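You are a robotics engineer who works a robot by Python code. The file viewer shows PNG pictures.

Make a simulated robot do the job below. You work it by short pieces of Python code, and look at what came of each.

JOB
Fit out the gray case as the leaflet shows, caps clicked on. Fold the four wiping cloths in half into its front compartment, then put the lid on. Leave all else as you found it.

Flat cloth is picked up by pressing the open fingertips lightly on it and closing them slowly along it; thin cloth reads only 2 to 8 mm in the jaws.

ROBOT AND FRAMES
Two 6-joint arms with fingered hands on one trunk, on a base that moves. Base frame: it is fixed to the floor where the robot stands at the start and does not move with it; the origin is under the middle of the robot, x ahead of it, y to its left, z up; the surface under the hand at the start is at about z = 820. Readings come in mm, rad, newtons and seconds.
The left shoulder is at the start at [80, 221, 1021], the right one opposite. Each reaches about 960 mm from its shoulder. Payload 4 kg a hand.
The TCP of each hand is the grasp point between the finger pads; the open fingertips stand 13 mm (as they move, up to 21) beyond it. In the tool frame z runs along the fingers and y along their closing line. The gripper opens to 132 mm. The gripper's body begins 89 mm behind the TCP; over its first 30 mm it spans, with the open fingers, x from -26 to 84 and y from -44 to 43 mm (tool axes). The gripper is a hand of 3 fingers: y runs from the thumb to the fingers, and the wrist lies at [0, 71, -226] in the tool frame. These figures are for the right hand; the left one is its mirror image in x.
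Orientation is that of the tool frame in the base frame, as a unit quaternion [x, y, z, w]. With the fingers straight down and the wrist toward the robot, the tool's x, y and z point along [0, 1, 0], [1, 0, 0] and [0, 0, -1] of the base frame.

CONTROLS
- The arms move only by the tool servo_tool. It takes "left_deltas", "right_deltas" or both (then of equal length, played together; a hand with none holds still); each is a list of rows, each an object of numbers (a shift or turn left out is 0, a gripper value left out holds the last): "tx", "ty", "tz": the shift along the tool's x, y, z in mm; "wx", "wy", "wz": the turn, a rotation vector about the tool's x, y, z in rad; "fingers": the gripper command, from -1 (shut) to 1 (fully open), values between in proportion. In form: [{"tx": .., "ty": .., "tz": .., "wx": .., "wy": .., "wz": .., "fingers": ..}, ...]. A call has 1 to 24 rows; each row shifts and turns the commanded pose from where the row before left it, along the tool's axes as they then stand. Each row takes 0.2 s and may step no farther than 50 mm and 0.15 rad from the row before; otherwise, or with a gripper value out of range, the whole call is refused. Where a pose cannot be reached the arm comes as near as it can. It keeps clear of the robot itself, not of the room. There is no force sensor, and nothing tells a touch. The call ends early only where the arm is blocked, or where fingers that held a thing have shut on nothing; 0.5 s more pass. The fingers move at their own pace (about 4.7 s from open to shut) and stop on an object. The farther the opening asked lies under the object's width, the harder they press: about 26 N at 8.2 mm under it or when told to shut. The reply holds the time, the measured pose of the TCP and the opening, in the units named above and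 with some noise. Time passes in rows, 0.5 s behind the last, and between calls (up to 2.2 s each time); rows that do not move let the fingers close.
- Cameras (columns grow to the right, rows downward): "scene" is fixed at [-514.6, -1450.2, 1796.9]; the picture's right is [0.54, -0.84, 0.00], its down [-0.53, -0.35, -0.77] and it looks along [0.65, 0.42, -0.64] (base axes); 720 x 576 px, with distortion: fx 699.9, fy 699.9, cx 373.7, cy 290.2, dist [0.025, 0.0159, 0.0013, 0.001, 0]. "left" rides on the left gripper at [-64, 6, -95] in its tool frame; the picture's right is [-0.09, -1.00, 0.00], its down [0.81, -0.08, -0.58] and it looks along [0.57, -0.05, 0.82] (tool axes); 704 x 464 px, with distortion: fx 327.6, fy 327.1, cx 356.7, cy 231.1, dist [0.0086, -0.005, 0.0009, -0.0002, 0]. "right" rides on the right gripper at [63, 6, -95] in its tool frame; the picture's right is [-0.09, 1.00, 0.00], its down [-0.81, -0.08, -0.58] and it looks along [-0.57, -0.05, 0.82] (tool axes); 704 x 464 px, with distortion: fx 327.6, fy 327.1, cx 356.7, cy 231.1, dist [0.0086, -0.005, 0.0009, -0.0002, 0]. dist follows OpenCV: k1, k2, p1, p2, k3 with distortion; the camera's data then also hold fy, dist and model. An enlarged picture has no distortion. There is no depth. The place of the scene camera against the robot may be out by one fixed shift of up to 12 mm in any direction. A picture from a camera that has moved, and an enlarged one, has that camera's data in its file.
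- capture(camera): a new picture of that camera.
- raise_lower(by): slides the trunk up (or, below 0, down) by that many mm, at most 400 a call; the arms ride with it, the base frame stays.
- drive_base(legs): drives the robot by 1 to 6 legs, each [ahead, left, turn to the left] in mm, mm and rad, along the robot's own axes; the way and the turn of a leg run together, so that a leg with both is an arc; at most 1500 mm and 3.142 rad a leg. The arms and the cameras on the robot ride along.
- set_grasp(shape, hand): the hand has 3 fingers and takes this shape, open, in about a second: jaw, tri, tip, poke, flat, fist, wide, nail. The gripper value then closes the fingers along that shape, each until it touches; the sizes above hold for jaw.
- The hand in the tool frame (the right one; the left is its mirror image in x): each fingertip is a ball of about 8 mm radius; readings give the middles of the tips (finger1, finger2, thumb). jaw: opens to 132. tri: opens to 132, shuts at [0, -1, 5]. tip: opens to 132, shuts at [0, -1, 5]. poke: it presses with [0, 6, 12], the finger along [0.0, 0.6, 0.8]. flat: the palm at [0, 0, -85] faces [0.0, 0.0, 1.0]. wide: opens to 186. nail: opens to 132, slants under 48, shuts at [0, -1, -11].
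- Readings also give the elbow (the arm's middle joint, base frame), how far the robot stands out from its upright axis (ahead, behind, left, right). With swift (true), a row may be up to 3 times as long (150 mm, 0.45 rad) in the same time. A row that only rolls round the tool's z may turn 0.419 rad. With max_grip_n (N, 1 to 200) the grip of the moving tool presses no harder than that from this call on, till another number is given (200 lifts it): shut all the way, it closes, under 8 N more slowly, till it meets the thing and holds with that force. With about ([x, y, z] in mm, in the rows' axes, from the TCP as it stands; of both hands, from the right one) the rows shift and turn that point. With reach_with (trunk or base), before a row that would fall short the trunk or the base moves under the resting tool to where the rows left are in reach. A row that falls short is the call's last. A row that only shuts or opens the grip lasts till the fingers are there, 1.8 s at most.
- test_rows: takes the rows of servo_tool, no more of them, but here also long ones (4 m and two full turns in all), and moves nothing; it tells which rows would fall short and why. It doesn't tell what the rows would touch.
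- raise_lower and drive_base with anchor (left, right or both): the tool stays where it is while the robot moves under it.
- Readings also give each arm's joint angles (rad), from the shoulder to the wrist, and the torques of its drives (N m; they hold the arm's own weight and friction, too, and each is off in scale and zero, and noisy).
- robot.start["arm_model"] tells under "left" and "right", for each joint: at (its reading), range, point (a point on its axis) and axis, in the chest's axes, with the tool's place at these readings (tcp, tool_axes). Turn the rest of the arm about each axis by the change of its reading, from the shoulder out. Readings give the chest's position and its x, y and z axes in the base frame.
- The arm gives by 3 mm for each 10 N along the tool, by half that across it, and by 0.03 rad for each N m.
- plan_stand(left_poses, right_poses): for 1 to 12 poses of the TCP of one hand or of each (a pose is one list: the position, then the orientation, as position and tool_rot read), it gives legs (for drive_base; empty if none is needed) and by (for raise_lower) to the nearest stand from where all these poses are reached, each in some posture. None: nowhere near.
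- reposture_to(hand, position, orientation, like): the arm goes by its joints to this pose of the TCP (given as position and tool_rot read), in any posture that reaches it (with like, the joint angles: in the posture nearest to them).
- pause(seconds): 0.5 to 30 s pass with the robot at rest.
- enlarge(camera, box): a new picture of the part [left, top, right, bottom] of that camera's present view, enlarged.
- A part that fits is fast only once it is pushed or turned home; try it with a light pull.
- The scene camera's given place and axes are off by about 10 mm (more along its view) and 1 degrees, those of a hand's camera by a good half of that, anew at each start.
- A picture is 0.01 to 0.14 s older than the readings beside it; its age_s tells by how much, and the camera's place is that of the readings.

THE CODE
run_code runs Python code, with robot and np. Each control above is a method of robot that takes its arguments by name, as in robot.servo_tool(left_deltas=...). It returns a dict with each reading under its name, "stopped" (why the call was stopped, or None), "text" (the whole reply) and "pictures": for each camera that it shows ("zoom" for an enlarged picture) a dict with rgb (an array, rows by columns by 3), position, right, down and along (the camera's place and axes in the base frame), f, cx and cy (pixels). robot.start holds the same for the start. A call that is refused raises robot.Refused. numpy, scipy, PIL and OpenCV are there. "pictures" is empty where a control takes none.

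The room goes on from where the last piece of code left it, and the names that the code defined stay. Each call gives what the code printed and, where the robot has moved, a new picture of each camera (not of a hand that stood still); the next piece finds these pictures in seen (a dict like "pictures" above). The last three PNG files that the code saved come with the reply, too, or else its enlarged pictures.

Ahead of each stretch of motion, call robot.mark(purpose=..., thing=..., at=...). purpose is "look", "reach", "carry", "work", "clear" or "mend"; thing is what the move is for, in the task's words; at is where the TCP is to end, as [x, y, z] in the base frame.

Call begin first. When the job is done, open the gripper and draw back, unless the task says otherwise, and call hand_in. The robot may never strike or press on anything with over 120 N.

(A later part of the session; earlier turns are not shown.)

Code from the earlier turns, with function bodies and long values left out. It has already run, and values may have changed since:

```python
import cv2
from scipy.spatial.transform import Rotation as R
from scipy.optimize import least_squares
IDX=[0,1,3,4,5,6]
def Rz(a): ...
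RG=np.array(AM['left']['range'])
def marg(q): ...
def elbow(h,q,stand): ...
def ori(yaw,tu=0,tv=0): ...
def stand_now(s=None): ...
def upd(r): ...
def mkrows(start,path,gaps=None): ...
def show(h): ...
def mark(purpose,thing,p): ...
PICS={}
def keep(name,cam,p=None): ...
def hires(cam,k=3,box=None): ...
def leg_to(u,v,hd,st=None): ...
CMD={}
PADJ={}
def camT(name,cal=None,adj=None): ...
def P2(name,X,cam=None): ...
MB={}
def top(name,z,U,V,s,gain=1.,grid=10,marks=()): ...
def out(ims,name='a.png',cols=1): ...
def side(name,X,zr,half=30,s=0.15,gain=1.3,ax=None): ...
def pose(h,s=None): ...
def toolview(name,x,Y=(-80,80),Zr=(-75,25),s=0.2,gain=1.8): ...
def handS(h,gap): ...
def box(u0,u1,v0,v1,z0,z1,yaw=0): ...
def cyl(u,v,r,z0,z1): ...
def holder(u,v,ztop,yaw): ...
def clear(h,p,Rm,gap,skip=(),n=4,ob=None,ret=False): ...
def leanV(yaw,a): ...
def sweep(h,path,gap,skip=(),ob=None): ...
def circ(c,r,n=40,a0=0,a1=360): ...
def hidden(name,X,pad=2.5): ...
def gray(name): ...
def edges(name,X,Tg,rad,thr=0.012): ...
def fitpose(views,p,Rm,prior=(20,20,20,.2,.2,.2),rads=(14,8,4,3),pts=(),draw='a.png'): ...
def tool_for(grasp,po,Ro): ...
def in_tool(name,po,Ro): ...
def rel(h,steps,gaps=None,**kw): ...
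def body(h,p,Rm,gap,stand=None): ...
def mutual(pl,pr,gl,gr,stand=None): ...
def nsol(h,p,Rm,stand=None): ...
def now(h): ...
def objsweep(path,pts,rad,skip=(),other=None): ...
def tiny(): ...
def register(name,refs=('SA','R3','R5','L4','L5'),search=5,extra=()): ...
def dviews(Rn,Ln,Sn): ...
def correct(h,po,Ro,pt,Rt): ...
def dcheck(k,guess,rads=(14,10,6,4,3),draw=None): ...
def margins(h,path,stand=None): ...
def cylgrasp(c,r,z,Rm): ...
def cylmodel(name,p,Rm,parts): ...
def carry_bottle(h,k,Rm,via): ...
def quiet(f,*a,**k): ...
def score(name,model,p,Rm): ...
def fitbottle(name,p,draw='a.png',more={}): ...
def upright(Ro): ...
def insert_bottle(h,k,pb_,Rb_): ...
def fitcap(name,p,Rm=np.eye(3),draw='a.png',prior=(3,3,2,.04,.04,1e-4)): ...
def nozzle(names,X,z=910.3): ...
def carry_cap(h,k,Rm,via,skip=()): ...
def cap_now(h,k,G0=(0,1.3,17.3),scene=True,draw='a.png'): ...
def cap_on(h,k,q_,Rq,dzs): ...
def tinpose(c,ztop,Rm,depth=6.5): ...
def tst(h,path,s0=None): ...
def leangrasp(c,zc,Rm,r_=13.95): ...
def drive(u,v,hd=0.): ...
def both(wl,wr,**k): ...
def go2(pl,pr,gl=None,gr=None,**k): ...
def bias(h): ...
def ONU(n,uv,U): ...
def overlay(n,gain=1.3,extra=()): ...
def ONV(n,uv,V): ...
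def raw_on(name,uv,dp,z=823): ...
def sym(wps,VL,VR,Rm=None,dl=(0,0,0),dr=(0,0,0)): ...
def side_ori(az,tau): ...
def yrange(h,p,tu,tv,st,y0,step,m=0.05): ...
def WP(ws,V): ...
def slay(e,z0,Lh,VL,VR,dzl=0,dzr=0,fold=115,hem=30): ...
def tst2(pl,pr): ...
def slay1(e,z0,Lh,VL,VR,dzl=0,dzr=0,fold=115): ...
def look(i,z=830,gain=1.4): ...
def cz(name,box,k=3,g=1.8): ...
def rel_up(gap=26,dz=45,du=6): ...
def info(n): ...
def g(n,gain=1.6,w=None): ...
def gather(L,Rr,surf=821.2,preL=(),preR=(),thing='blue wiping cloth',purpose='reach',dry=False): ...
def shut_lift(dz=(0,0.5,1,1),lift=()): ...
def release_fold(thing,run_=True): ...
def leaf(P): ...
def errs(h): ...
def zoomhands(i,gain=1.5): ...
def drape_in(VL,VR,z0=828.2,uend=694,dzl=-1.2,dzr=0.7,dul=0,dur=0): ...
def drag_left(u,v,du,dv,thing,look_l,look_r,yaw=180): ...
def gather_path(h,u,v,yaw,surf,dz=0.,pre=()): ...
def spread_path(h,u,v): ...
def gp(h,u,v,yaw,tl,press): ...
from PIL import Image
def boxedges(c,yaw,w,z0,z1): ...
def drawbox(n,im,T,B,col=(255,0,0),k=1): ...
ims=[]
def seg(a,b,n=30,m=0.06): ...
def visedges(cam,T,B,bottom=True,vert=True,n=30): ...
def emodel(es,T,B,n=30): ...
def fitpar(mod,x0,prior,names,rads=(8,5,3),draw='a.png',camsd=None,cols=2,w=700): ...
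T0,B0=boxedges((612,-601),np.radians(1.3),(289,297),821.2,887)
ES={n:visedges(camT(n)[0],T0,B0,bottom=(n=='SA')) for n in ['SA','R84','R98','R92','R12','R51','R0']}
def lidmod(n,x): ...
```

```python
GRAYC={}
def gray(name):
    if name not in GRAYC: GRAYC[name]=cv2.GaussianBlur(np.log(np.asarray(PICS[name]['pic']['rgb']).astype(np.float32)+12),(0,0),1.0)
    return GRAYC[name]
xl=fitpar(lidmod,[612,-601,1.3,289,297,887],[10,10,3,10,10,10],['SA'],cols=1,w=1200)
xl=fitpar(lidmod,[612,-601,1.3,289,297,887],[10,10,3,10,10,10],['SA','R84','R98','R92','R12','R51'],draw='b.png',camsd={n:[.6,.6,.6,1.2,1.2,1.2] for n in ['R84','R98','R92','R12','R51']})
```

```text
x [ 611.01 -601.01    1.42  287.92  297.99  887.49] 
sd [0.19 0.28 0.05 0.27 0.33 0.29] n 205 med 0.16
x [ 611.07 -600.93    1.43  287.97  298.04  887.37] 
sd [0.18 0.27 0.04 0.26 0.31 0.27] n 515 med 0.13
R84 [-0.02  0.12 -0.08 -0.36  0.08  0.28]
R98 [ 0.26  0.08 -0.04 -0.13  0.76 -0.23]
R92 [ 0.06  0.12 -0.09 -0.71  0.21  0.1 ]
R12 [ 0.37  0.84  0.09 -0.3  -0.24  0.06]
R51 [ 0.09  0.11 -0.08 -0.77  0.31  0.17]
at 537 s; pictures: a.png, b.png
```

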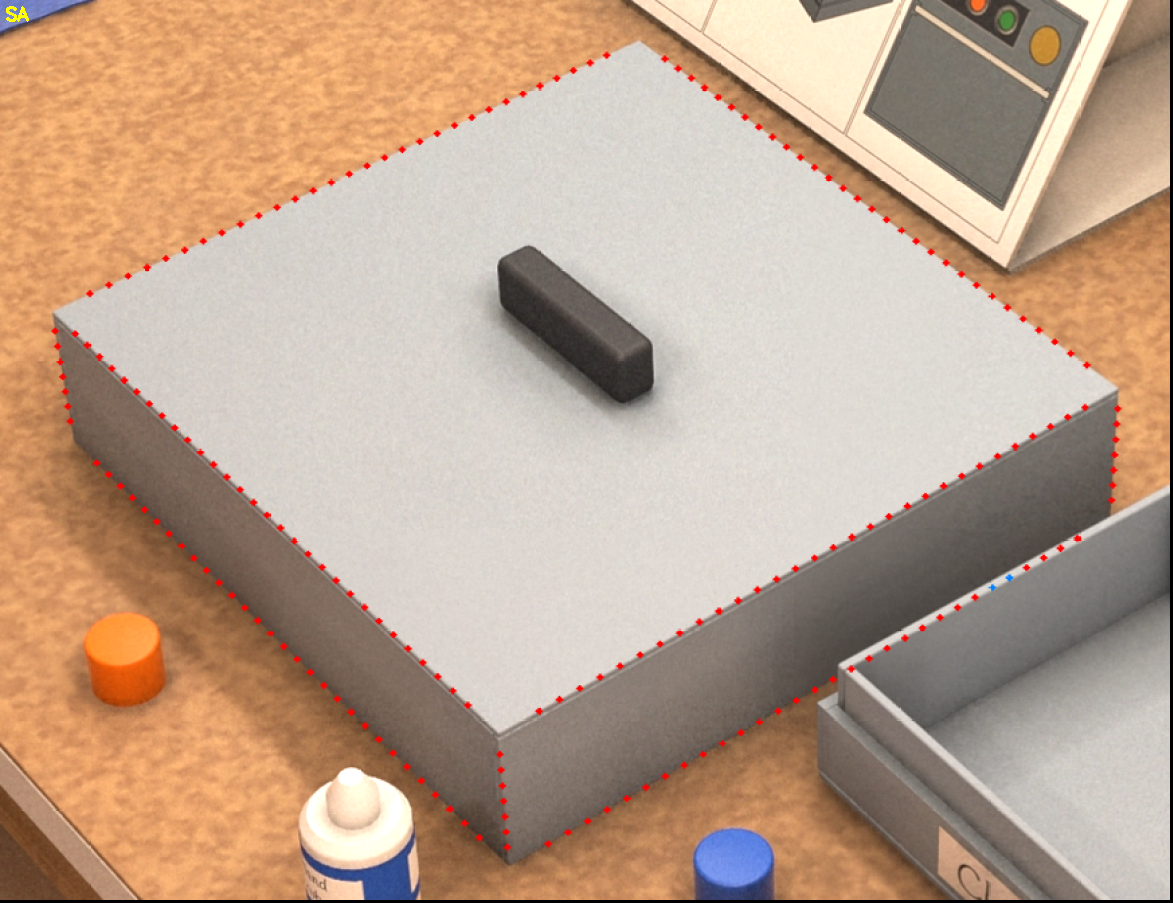

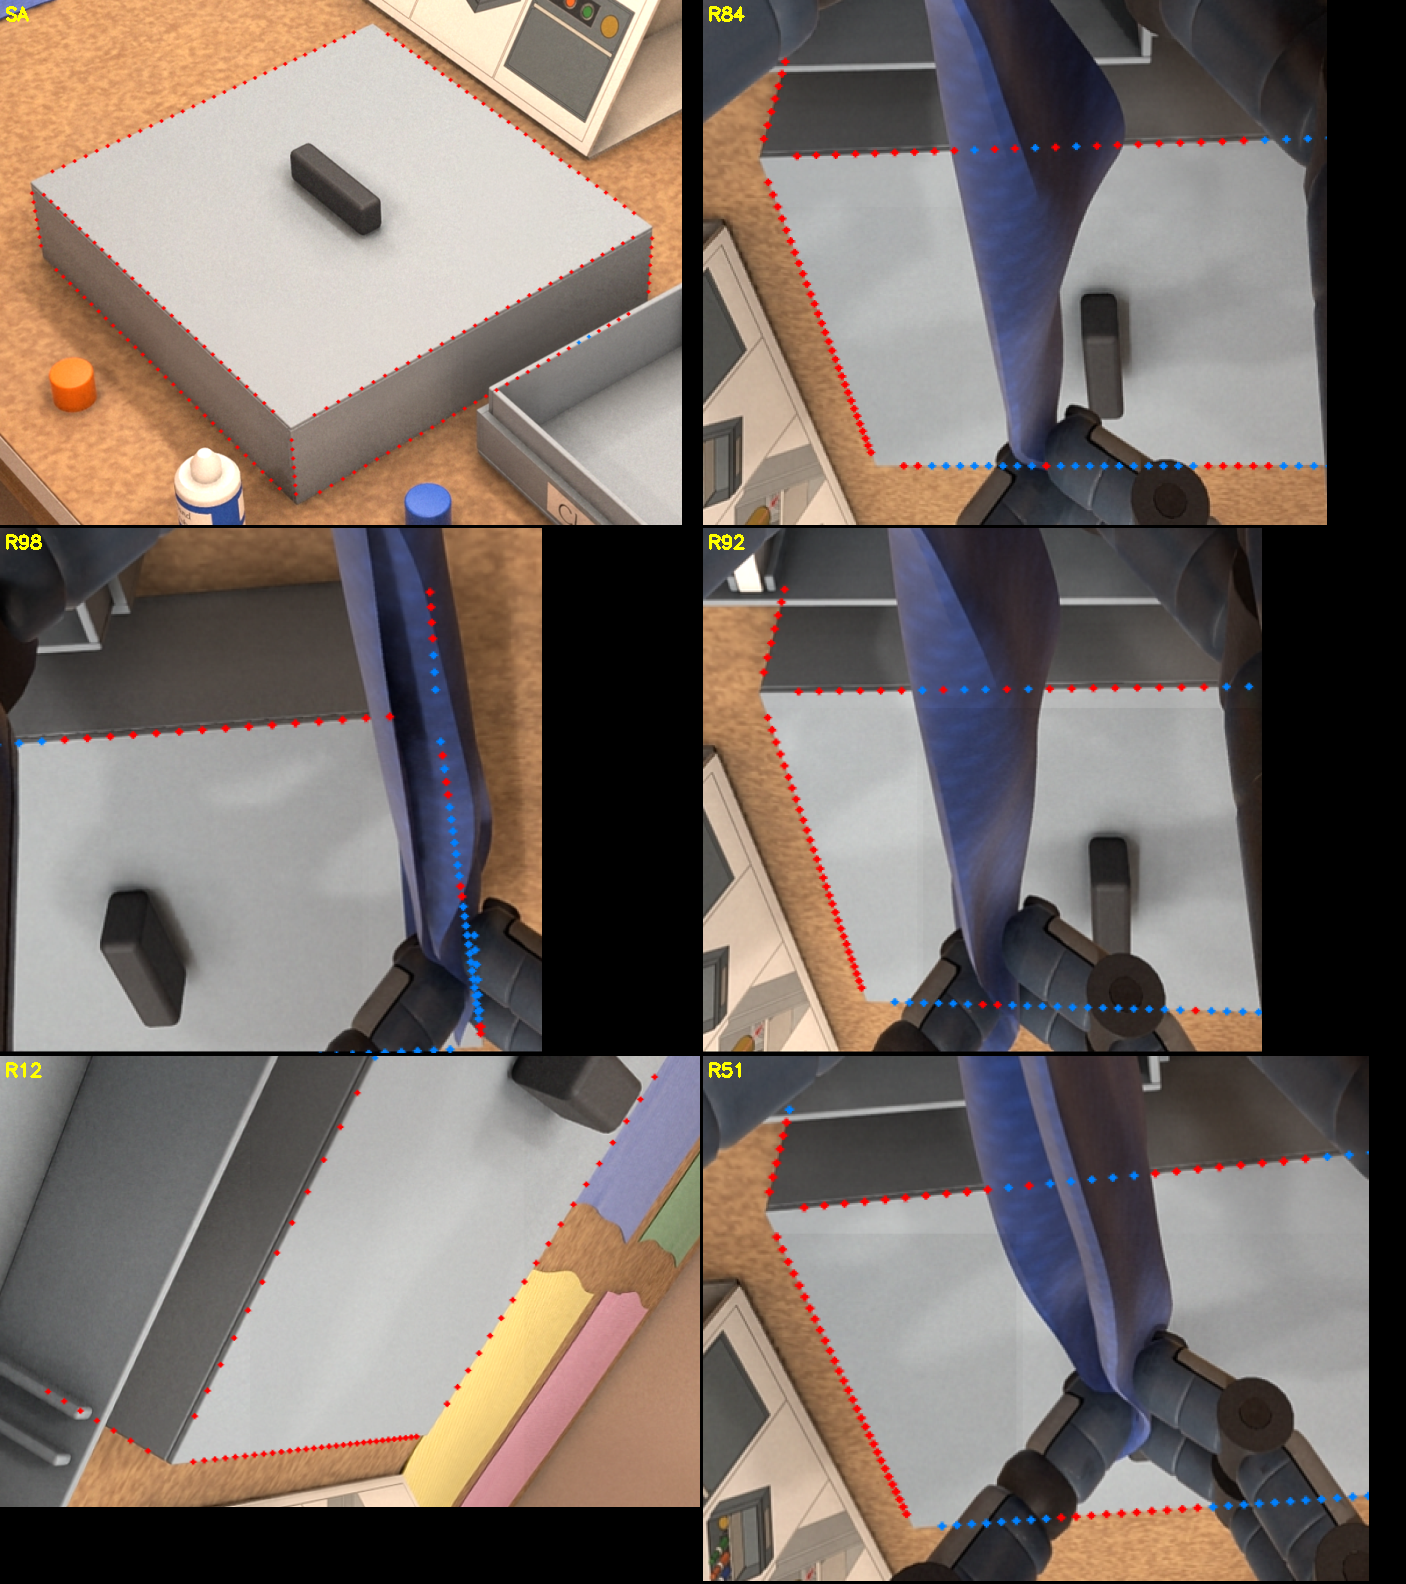

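```python
LID=dict(c=xl[:2].copy(),yaw=np.radians(xl[2]),w=xl[3:5].copy(),zt=xl[5])
def sil(cam,T,B):
    c=np.mean(T,0); vis=[np.dot(cam-(T[i]+T[(i+1)%4])/2,(T[i]+T[(i+1)%4])/2-c)>0 for i in range(4)]; es=[]
    for i in range(4):
        es.append(('B',i) if vis[i] else ('T',i))
        if vis[i]!=vis[i-1]: es.append(('V',i))
    return es
Th,Bh=boxedges(LID['c'],LID['yaw'],(18,80),887.4,912)
EH={n:sil(camT(n)[0],Th,Bh) for n in ['SA','R84','R98','R92','R0']}
def hmod(n,x):
    T,B=boxedges(x[:2],LID['yaw'],x[2:4],887.4,x[4]); o=[]
    for k,i in EH[n]:
        if k=='T': o.append(seg(T[i],T[(i+1)%4],8,0.2))
        elif k=='B': o.append(seg(B[i],B[(i+1)%4],8,0.2))
        else: o.append(seg(T[i],B[i],6,0.2))
    return np.vstack(o)
xh=fitpar(hmod,[611,-601,18,80,912],[5,5,5,10,5],['SA','R84','R98','R0'],rads=(6,4,3),w=500)
def casemod(n,x):
    # rim outer top silhouette + skirt
    t=camT(n)[0]
    T,B=boxedges(x[:2],np.radians(x[2]),x[3:5],859,x[5]); T2,B2=boxedges(x[:2],np.radians(x[2]),x[6:8],821.2,x[8])
    return np.vstack([emodel(EC[n][0],T,B),emodel(EC[n][1],T2,B2)])
Tc,Bc=boxedges((724.6,-937.3),0,(278,287),859,881); Tc2,Bc2=boxedges((724.6,-937.3),0,(287,296),821.2,859)
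def ec(n):
    t=camT(n)[0]; c=np.mean(Tc,0); vis=[np.dot(t-(Tc2[i]+Tc2[(i+1)%4])/2,(Tc2[i]+Tc2[(i+1)%4])/2-np.mean(Tc2,0))>0 for i in range(4)]
    a=[('T',i) for i in range(4)]+[('V',i) for i in range(4) if vis[i]!=vis[i-1]]
    b=[('T',i) for i in range(4) if vis[i]]+[('B',i) for i in range(4) if vis[i]]+[('V',i) for i in range(4) if vis[i]!=vis[i-1]]
    return a,b
EC={n:ec(n) for n in ['SA']}
xc=fitpar(casemod,[724.6,-937.3,-0.14,278,287,881,287,296,859],[3,3,1,3,3,3,3,3,3],['SA'],rads=(3,2),draw='b.png',cols=1,w=1300)
```

```text
x [ 611.01 -600.63   16.66   75.6   911.62] 
sd [0.24 0.37 0.44 0.71 0.4 ] n 167 med 0.6
x [ 727.07 -935.87   -0.18  278.38  288.39  878.98  291.23  295.84  856.01] 
sd [0.53 0.41 0.05 0.32 0.3  0.65 1.   0.79 0.32] n 267 med 0.12
at 537 s; pictures: a.png, b.png
```

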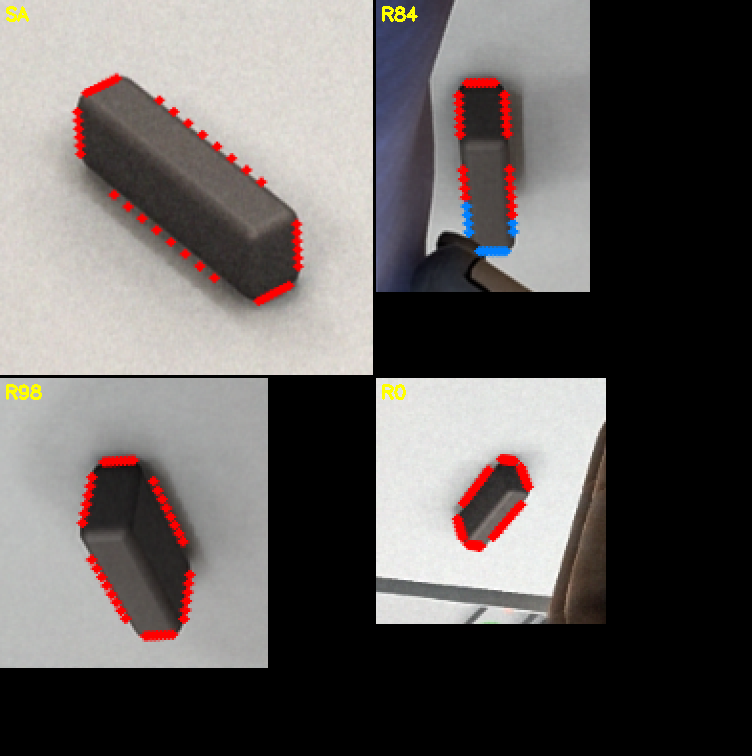

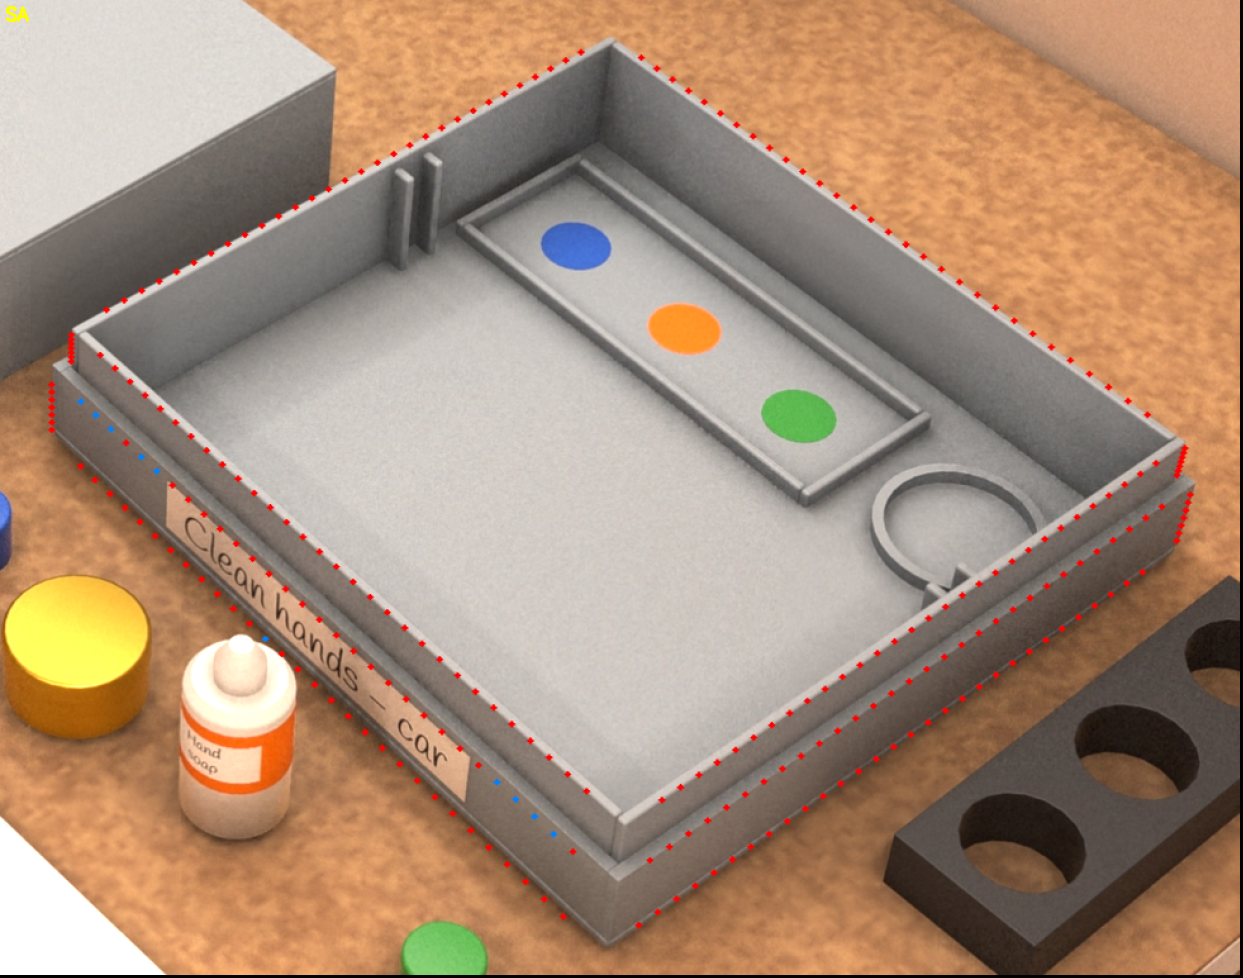

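```python
def rimmod(n,x):
    T,B=boxedges(x[:2],np.radians(x[2]),x[3:5],859,x[5]); T2,_=boxedges(x[:2],np.radians(x[2]),x[3:5]-8,859,x[5])
    return np.vstack([emodel([('T',i) for i in range(4)],T,B,24),emodel([('T',i) for i in range(4)],T2,B,24)])
for names in (['L132','R132'],['L131','R131'],['L126','R126'],['SA','L132','R132','R84','R92','R51','R98']):
    print(names); xr=fitpar(rimmod,[724.6,-937.3,-0.14,278,288,881],[3,3,1,.5,.5,1],names,rads=(4,3,2),draw='a.png' if names[0]=='L132' else None,cols=1,w=1000)
```

```text
['L132', 'R132']
x [ 726.   -937.75   -0.2   277.68  288.23  880.97] 
sd [0.1  0.06 0.04 0.26 0.12 0.1 ] n 252 med 0.36
['L131', 'R131']
x [ 725.4  -936.93   -0.12  277.93  287.01  881.15] 
sd [0.24 0.05 0.05 0.47 0.11 0.16] n 129 med 0.87
['L126', 'R126']
x [ 724.6  -937.3    -0.14  278.    288.    881.  ] 
sd [3.  3.  1.  0.5 0.5 1. ] n 6 med nan
['SA', 'L132', 'R132', 'R84', 'R92', 'R51', 'R98']
x [ 725.79 -937.13   -0.17  277.8   287.23  880.99] 
sd [0.08 0.05 0.03 0.15 0.09 0.1 ] n 911 med 0.51
at 537 s; pictures: a.png
```

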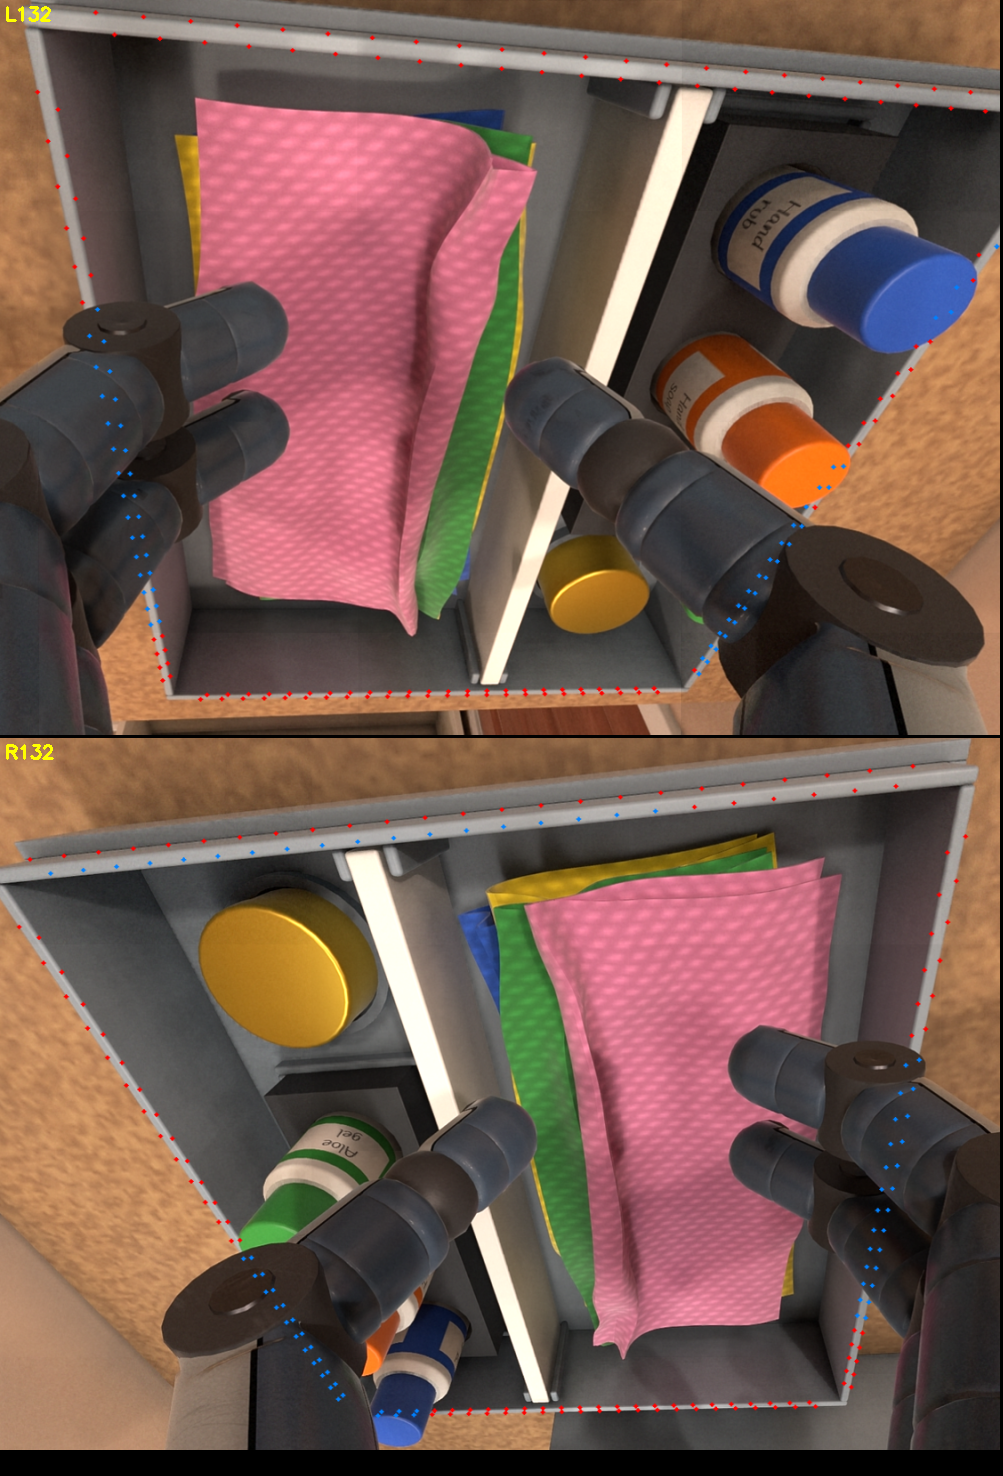

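```python
print(stand_now(),pose('left')[0],pose('right')[0])
print(RG, IDX)
Rg=ori(181.43); Rp=ori(179.83)
PS=[(np.array([611,-601,902.]),Rg),(np.array([611,-601,1020.]),Rg),(np.array([725,-937,1020.]),Rp),(np.array([725,-937,935.]),Rp)]
for h in ('left','right'):
  for z in (1391,1480):
    print(h,z)
    for u in (45,100,150,200):
        print(u,[ (v,margins(h,PS,(u,v,z,0))) for v in (-953,-900,-850,-800,-750,-700,-650)])
```

```text
(np.float64(46.37229052885688), np.float64(-950.0486359503429), np.float64(1391.3), -0.0010000000000000009) [ 672.82  -847.54   958.271] [  676.864 -1025.843   958.504]
[[-1.867  1.867]
 [-1.152  2.164]
 [ 0.     0.   ]
 [ 0.035  2.566]
 [-2.862  2.862]
 [-2.007  2.007]
 [-3.002  3.002]] [0, 1, 3, 4, 5, 6]
left 1391
45 [(-953, np.float64(0.07)), (-900, np.float64(-0.02)), (-850, np.float64(-0.11)), (-800, np.float64(-0.08)), (-750, np.float64(0.01)), (-700, -9), (-650, -9)]
100 [(-953, np.float64(0.09)), (-900, np.float64(-0.01)), (-850, np.float64(-0.11)), (-800, np.float64(-0.08)), (-750, np.float64(0.02)), (-700, np.float64(0.11)), (-650, -9)]
150 [(-953, np.float64(0.11)), (-900, np.float64(0.01)), (-850, np.float64(-0.1)), (-800, np.float64(-0.07)), (-750, np.float64(0.03)), (-700, np.float64(0.13)), (-650, np.float64(0.23))]
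200 [(-953, np.float64(0.15)), (-900, np.float64(0.03)), (-850, np.float64(-0.09)), (-800, np.float64(-0.06)), (-750, np.float64(0.06)), (-700, np.float64(0.14)), (-650, np.float64(0.21))]
left 1480
45 [(-953, np.float64(0.11)), (-900, np.float64(0.0)), (-850, np.float64(-0.11)), (-800, np.float64(-0.07)), (-750, -9), (-700, -9), (-650, -9)]
100 [(-953, np.float64(0.14)), (-900, np.float64(0.02)), (-850, np.float64(-0.1)), (-800, np.float64(-0.06)), (-750, np.float64(0.06)), (-700, -9), (-650, -9)]
150 [(-953, np.float64(0.18)), (-900, np.float64(0.05)), (-850, np.float64(-0.09)), (-800, np.float64(-0.05)), (-750, np.float64(0.08)), (-700, np.float64(0.21)), (-650, -9)]
200 [(-953, np.float64(0.23)), (-900, np.float64(0.08)), (-850, np.float64(-0.07)), (-800, np.float64(-0.04)), (-750, np.float64(0.12)), (-700, np.float64(0.26)), (-650, np.float64(0.36))]
right 1391
45 [(-953, -9), (-900, np.float64(0.15)), (-850, np.float64(0.07)), (-800, np.float64(-0.0)), (-750, np.float64(-0.08)), (-700, np.float64(-0.12)), (-650, np.float64(-0.04))]
100 [(-953, -9), (-900, np.float64(0.16)), (-850, np.float64(0.08)), (-800, np.float64(0.0)), (-750, np.float64(-0.08)), (-700, np.float64(-0.12)), (-650, np.float64(-0.03))]
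150 [(-953, np.float64(0.26)), (-900, np.float64(0.17)), (-850, np.float64(0.09)), (-800, np.float64(0.01)), (-750, np.float64(-0.08)), (-700, np.float64(-0.11)), (-650, np.float64(-0.03))]
200 [(-953, np.float64(0.28)), (-900, np.float64(0.19)), (-850, np.float64(0.11)), (-800, np.float64(0.02)), (-750, np.float64(-0.07)), (-700, np.float64(-0.11)), (-650, np.float64(-0.02))]
right 1480
45 [(-953, -9), (-900, -9), (-850, np.float64(0.11)), (-800, np.float64(0.02)), (-750, np.float64(-0.07)), (-700, np.float64(-0.11)), (-650, np.float64(-0.02))]
100 [(-953, -9), (-900, -9), (-850, np.float64(0.12)), (-800, np.float64(0.03)), (-750, np.float64(-0.07)), (-700, np.float64(-0.11)), (-650, np.float64(-0.01))]
150 [(-953, -9), (-900, np.float64(0.24)), (-850, np.float64(0.14)), (-800, np.float64(0.04)), (-750, np.float64(-0.06)), (-700, np.float64(-0.11)), (-650, np.float64(-0.0))]
200 [(-953, np.float64(0.24)), (-900, np.float64(0.27)), (-850, np.float64(0.16)), (-800, np.float64(0.06)), (-750, np.float64(-0.06)), (-700, np.float64(-0.11)), (-650, np.float64(0.01))]
at 537 s; pictures: none, as the robot has not moved
```

```python
SN=(190,-690,1391.3,0.)
CASE=dict(c=np.array([725.3,-937.4]),yaw=np.radians(-0.17))
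Tk,Bk=boxedges(CASE['c'],CASE['yaw'],(288,298),859,885)
# key points: three corners + front and right lower edges
KP=np.array([Tk[0],Bk[0],Tk[1],Bk[1],Tk[3],Bk[3]]+[Tk[0]*(1-s)+Tk[1]*s for s in (.25,.5,.75)]+[Tk[0]*(1-s)+Tk[3]*s for s in (.25,.5,.75)])
def viewscore(h,p,Rm,gap,X):
    t=p+Rm@MB[h]['m']; Rc=Rm@MB[h]['R']; c=(X-t)@Rc; u=356.7+327.6*c[:,0]/c[:,2]; v=231.1+327.6*c[:,1]/c[:,2]
    inn=(c[:,2]>10)&(u>20)&(u<684)&(v>20)&(v<444)
    Sx,_=handS(h,gap); Sx=Sx[:-4]; d=X-t; D=np.linalg.norm(d,axis=1); d=d/D[:,None]; C=Sx[:,:3]@Rm.T+p-t; al=d@C.T; off=np.sqrt(np.maximum((C**2).sum(1)[None]-al**2,0))
    return inn&~((off<Sx[:,3]+4)&(al>0)).any(1),t
res=[]
for u in (450,480,510,540):
  for v in (-1120,-1160,-1200):
    for z in (930,960):
      for yaw in (100,110,120,130,140):
        for lean in (0,10,20,30):
          for ld in (0,40):
            a=np.radians(ld); Rm=ori(yaw,lean*np.cos(a),lean*np.sin(a)); p=np.array([u,v,z],float)
            q=nsol('right',p,Rm,SN)
            if q is None or marg(q)<0.12: continue
            ok,t=viewscore('right',p,Rm,41,KP)
            if t[0]<560 and t[1]<-1130: res.append((int(ok.sum()),u,v,z,yaw,lean,ld,round(float(marg(q)),2),t.round().tolist()))
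res.sort(key=lambda x:(-x[0],x[5],-x[2],-x[1]))
for x in res[:25]: print(x)
```

```text
(11, 540, -1120, 960, 110, 30, 40, 0.21, [446.0, -1156.0, 1014.0])
(10, 540, -1120, 960, 100, 30, 40, 0.22, [445.0, -1145.0, 1017.0])
(10, 510, -1120, 930, 110, 30, 40, 0.24, [416.0, -1156.0, 984.0])
(10, 510, -1120, 960, 100, 30, 40, 0.17, [415.0, -1145.0, 1017.0])
(10, 510, -1120, 960, 110, 30, 40, 0.17, [416.0, -1156.0, 1014.0])
(10, 480, -1120, 960, 100, 30, 40, 0.14, [385.0, -1145.0, 1017.0])
(10, 540, -1160, 960, 120, 30, 40, 0.21, [450.0, -1206.0, 1012.0])
(10, 510, -1160, 960, 110, 30, 40, 0.26, [416.0, -1196.0, 1014.0])
(10, 480, -1160, 960, 110, 30, 40, 0.22, [386.0, -1196.0, 1014.0])
(10, 450, -1160, 960, 100, 30, 40, 0.19, [355.0, -1185.0, 1017.0])
(9, 540, -1120, 960, 100, 20, 40, 0.21, [454.0, -1142.0, 1032.0])
(9, 540, -1120, 960, 110, 20, 40, 0.2, [455.0, -1152.0, 1030.0])
(9, 510, -1120, 960, 110, 20, 40, 0.15, [425.0, -1152.0, 1030.0])
(9, 450, -1160, 930, 130, 20, 0, 0.16, [368.0, -1196.0, 1001.0])
(9, 480, -1200, 930, 140, 20, 0, 0.29, [405.0, -1245.0, 1003.0])
(9, 480, -1200, 960, 140, 20, 0, 0.22, [405.0, -1245.0, 1033.0])
(9, 450, -1200, 930, 140, 20, 0, 0.27, [375.0, -1245.0, 1003.0])
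(9, 540, -1120, 930, 110, 30, 40, 0.28, [446.0, -1156.0, 984.0])
(9, 540, -1120, 930, 120, 30, 40, 0.24, [450.0, -1166.0, 982.0])
(9, 540, -1120, 960, 120, 30, 40, 0.22, [450.0, -1166.0, 1012.0])
(9, 510, -1120, 930, 100, 30, 40, 0.24, [415.0, -1145.0, 987.0])
(9, 480, -1120, 930, 100, 30, 40, 0.2, [385.0, -1145.0, 987.0])
(9, 480, -1120, 930, 110, 30, 40, 0.21, [386.0, -1156.0, 984.0])
(9, 480, -1120, 960, 110, 30, 40, 0.14, [386.0, -1156.0, 1014.0])
(9, 450, -1120, 930, 100, 30, 40, 0.17, [355.0, -1145.0, 987.0])
at 537 s; pictures: none, as the robot has not moved
```

```python
a=np.radians(40); Rrest=ori(115,30*np.cos(a),30*np.sin(a)); prest=np.array([500,-1165,960.])
s=stand_now(); pL=np.array([611-SN[0]+s[0],-601-SN[1]+s[1],965.]); 
eL,ER=errs('left'); print(eL,np.degrees(R.from_matrix(ER).as_rotvec()))
pl,pr=both([(pL-eL,ER.T@Rg,40)],[(prest,Rrest,40)])
ok=tst2(pl,pr); sweep('left',pl,41); sweep('right',pr,41); mutual(pl,pr,41,41)
print([margins('right',[(prest,Rrest)],(s[0]+(SN[0]-s[0])*t,s[1]+(SN[1]-s[1])*t,s[2],0)) for t in np.linspace(0,1,6)])
for t in np.linspace(0,1,5):
    st=(s[0]+(SN[0]-s[0])*t,s[1]+(SN[1]-s[1])*t,s[2],0); p=pL+np.array([st[0]-s[0],st[1]-s[1],0]); print(clear('left',p,Rg,41,n=2)); mutual([(p,Rg)],[(prest,Rrest)],41,41,st)
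mutual([PS[2],PS[3]],[(prest,Rrest)],17,41,SN)
print(nsol('left',*PS[3],SN),nsol('left',*PS[2],SN),nsol('right',prest,Rrest,SN), elbow('right',nsol('right',prest,Rrest,SN),SN), elbow('left',nsol('left',*PS[3],SN),SN))
d=np.array([s[0]-SN[0],s[1]-SN[1],0]); print(tst('left',[(p+d,Rm) for p,Rm in [(np.array([611,-601,965.]),Rg)]+PS[2:]]))
```

```text
[-0.18   0.122  3.471] [ 0.566 -0.783 -0.451]
reach ok 0.09 0.15 12
left clearance [(62.1, 'wF', 'f20.0', 3), (69.9, 'wL', 'f20.0', 0), (80.2, 'div', 'th0.0', 0), (84.1, 'sF', 'f20.0', 3), (91.3, 'sL', 'f20.0', 0), (94.4, 'bbn', 'th0.3', 0)]
right clearance [(61.1, 'wF', 'f10.0', 3), (61.1, 'wR', 'f10.0', 3), (80.9, 'div', 'th0.0', 0), (83.1, 'sF', 'f10.0', 4), (83.1, 'sR', 'f10.0', 4), (114.7, 'floor', 'f10.0', 3)]
mutual (73.7, 'wrist', 'wrist', 0)
[np.float64(0.2), np.float64(0.15), np.float64(0.13), np.float64(0.14), np.float64(0.18), np.float64(0.19)]
[(110.4, 'wF', 'th0.0'), (117.5, 'lid', 'f20.0')]
mutual (191.5, 'wrist', 'wrist', 0)
[(71.7, 'lid', 'f20.0'), (86.8, 'wF', 'th0.0')]
mutual (259.2, 'wrist', 'wrist', 0)
[(65.0, 'lid', 'f10.0'), (94.6, 'wF', 'th0.0')]
mutual (266.2, 'elbow', 'elbow', 0)
[(45.6, 'handle', 'th0.0'), (65.0, 'lid', 'f10.0')]
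mutual (255.8, 'fore', 'elbow', 0)
[(44.1, 'handle', 'th0.0'), (65.0, 'lid', 'f10.0')]
mutual (271.7, 'fore', 'elbow', 0)
mutual (156.5, 'elbow', 'upper', 0)
[-0.88   0.676  0.     1.112 -0.536 -1.331 -2.258] [-0.88   0.734  0.     1.261 -0.52  -1.51  -2.363] [ 1.146 -0.172  0.     2.306  0.363 -1.51  -2.809] [ 256.755 -887.465 1015.383] [ 436.112 -673.143 1123.265]
(False, 'left hand would fall short: row 2, 3 (row 2: the arm would meet the other arm; short by 229.0 mm and 0.017 rad; the last pose is in reach with the trunk moved by -100.0 m')
at 537 s; pictures: scene
```

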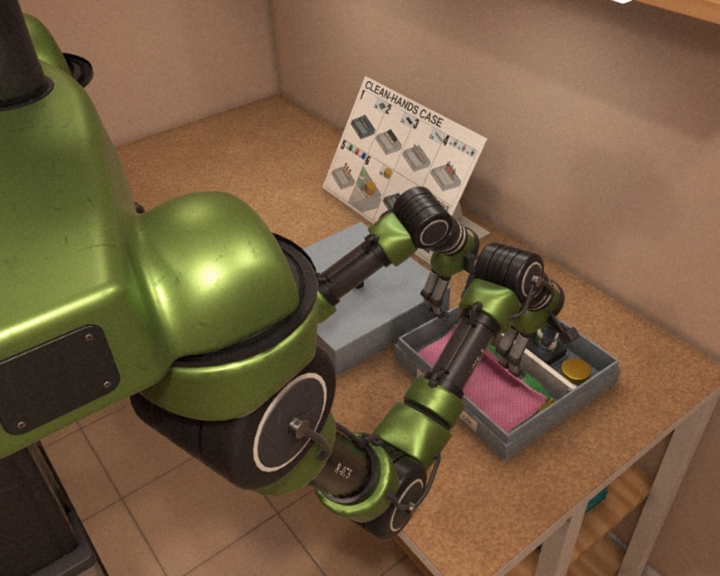

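```python
tl=[(np.array([611,-601,965.])+d,Rg)]+[(p+d,Rm) for p,Rm in PS]
tr=[(prest+d,Rrest)]*len(tl)
print(robot.test_rows(left_deltas=mkrows(CMD['left'],tl),right_deltas=mkrows(CMD['right'],tr))['text'][:900])
```

```text
every row is in reach
left fingertips at the last pose, as now bent (base frame): [[125.0, -1299.0, 929.0], [117.0, -1321.0, 929.0], [177.0, -1330.0, 931.0]]
right fingertips at the last pose, as now bent (base frame): [[-145.0, -1428.0, 950.0], [-124.0, -1428.0, 961.0], [-131.0, -1486.0, 949.0]]
at 537 s; pictures: scene
```

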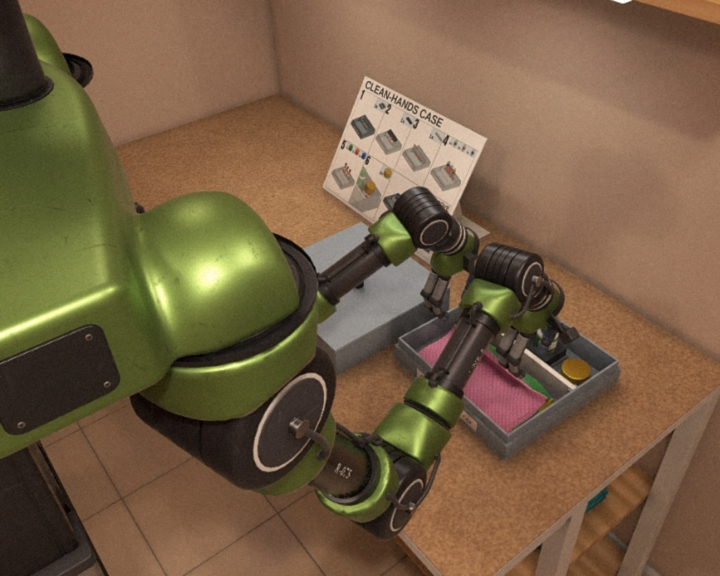

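```python
mark('reach','lid',(611,-601,902))
r=go2(pl,pr,None,None)
if not r.get('stopped'):
    p0={h:pose(h) for h in ('left','right')}
    r=upd(robot.drive_base(legs=[leg_to(SN[0],SN[1],0.)],anchor='right')); print(r['text'][:600]); print(stand_now())
    for h in p0:
        p,Rm=pose(h); D=Rm@p0[h][1].T; c=CMD[h]; CMD[h]=(p+D@(c[0]-p0[h][0]),D@c[1]); show(h)
```

```text
left p [ 467.2 -860.   962.8] yaw -178.24 z [ 0.003  0.001 -1.   ] gap 40.6 q [-0.452, -0.089, 0.0, 2.3, -0.302, -1.567, -2.761]
   err [-0.4  1.1  1.2] [ 0.6  -0.94 -0.12] t 539.9
right p [  500.  -1158.9   959.3] yaw 113.16 z [ 0.399  0.309 -0.863] gap 40.8 q [-0.024, -0.239, 0.0, 2.361, -0.372, -1.501, -1.822]
   err [-0.   6.1 -0.7] [ 0.37 -0.51 -0.08] t 539.9
time: 546.6
left_position: [383.0, -770.9, 962.5]
left_tool_rot: [-0.588, 0.809, -0.001, 0.001]
left_finger_gap: 40.6
left_shape: jaw
left_fingertips: [[-11.4, 29.1, 5.7], [11.4, 29.3, 5.1], [0.3, -30.0, 3.9]]
left_joint angles: [-0.452, -0.089, 0.0, 2.299, -0.302, -1.567, -2.761]
left_joint torques: [-0.55, 7.4, -0.26, 7.78, -0.25, 0.38, -0.25]
left_elbow: [106.0, -537.0, 1015.0]
right_position: [86.6, -1260.5, 959.0]
right_tool_rot: [-0.013, 0.966, 0.078, 0.247]
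right_finger_gap: 40.8
right_shape: jaw
right_fingertips: [[13.2, 29.1, 5.0], [-11.4, 28.9, 6.0], [0.0, -30.2, 3.8]]
right_joint an
(np.float64(195.25764569657926), np.float64(-690.570157042012), np.float64(1391.3), 0.0010000000000000009)
left p [ 618.6 -600.8  962.5] yaw -178.56 z [ 0.003  0.001 -1.   ] gap 40.6 q [-0.452, -0.089, 0.0, 2.299, -0.302, -1.567, -2.761]
right p [  500.2 -1160.    959. ] yaw 113.11 z [ 0.396  0.306 -0.866] gap 40.8 q [1.166, -0.192, 0.0, 2.321, 0.38, -1.511, -2.82]
at 547 s; pictures: scene, right, left
```

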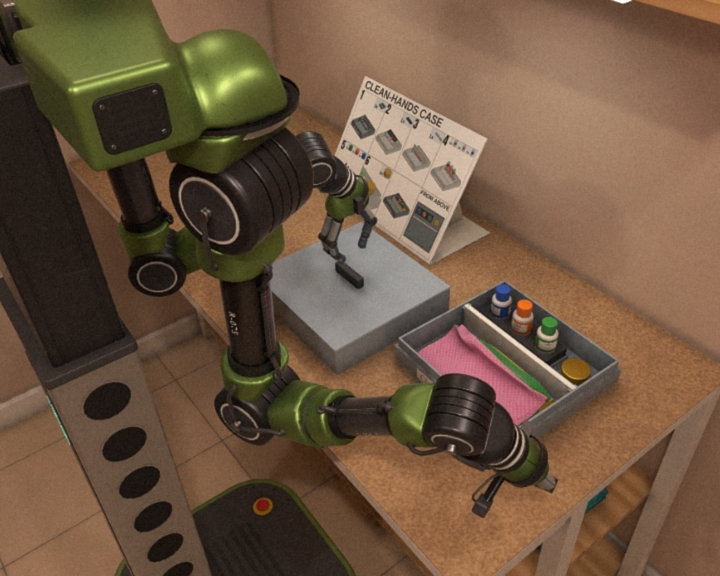

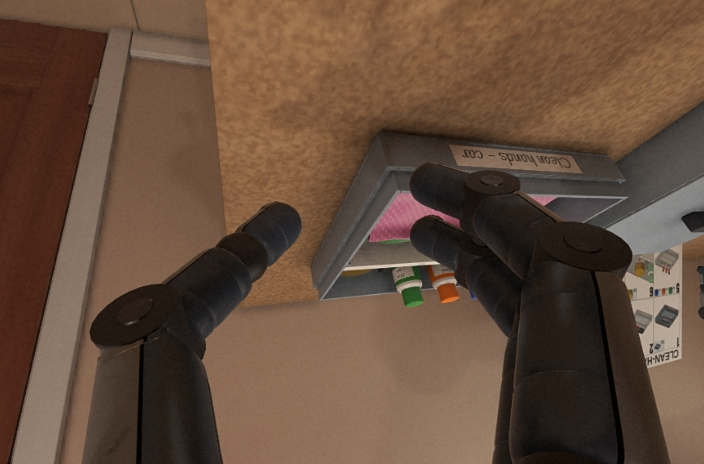

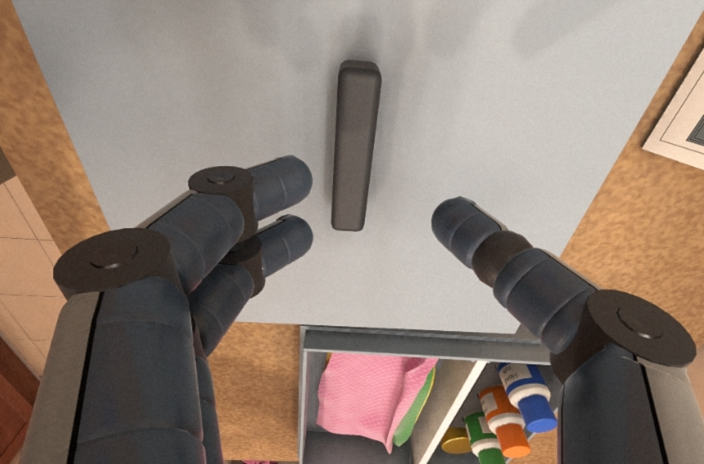

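```python
def look2(i,sbox=(250,215,630,460),ks=4):
    keep('L%d'%i,'left',hires('left',2)); keep('R%d'%i,'right',hires('right',3,(280,90,704,330))); keep('S%d'%i,'scene',hires('scene',ks,sbox))
look2(133)
ES['L133']=[('T',0),('T',1),('T',3)]
def lidmod2(n,x):
    T,B=boxedges(x[:2],np.radians(x[2]),(288,298),821.2,x[3]); return emodel(ES[n],T,B,40)
x1=fitpar(lidmod2,[611,-601,1.43,887.4],[5,5,2,2],['L133'],rads=(8,5,3),cols=1,w=1000)
EH['L133']=[('T',0),('T',1),('T',3),('B',2)]
xh=fitpar(hmod,[611,-601,17,76,912],[5,5,3,5,.3],['L133'],rads=(8,5,3),w=500,draw='b.png',cols=1)
z=robot.enlarge(camera='scene',box=[315,70,495,260]); Image.fromarray(np.asarray(z['pictures']['zoom']['rgb'])).save('c.png')
```

```text
x [ 611.57 -602.34    1.4   887.81] 
sd [0.08 0.23 0.11 0.1 ] n 70 med 0.07
x [ 611.29 -601.89   17.53   78.23  912.01] 
sd [0.1  0.16 0.2  0.32 0.3 ] n 37 med 0.06
at 547 s; pictures: a.png, b.png, c.png
```

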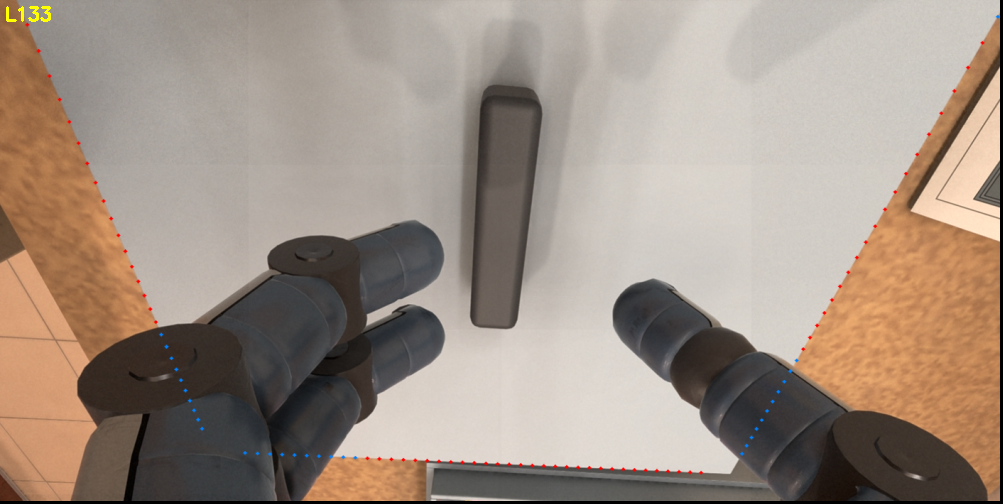

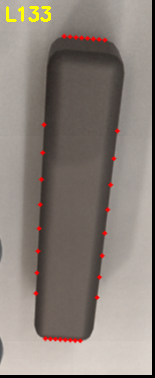

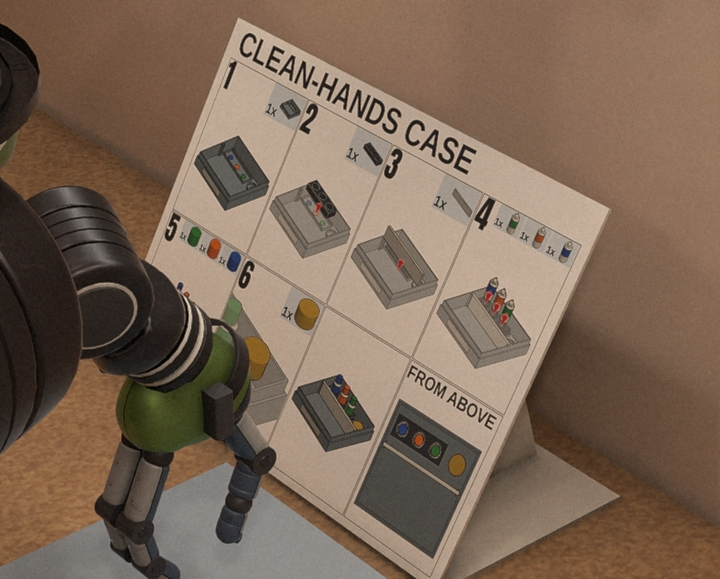

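```python
z=hires('scene',6,(395,280,625,440)); Image.fromarray(np.clip(z['rgb']*1.6,0,255).astype(np.uint8)).save('a.png')
out([top(n,845,(575,760),(-1090,-785),0.33,1.4,10) for n in ('L132','R132')],'c.png',1)
```

```text
at 547 s; pictures: a.png, c.png
```

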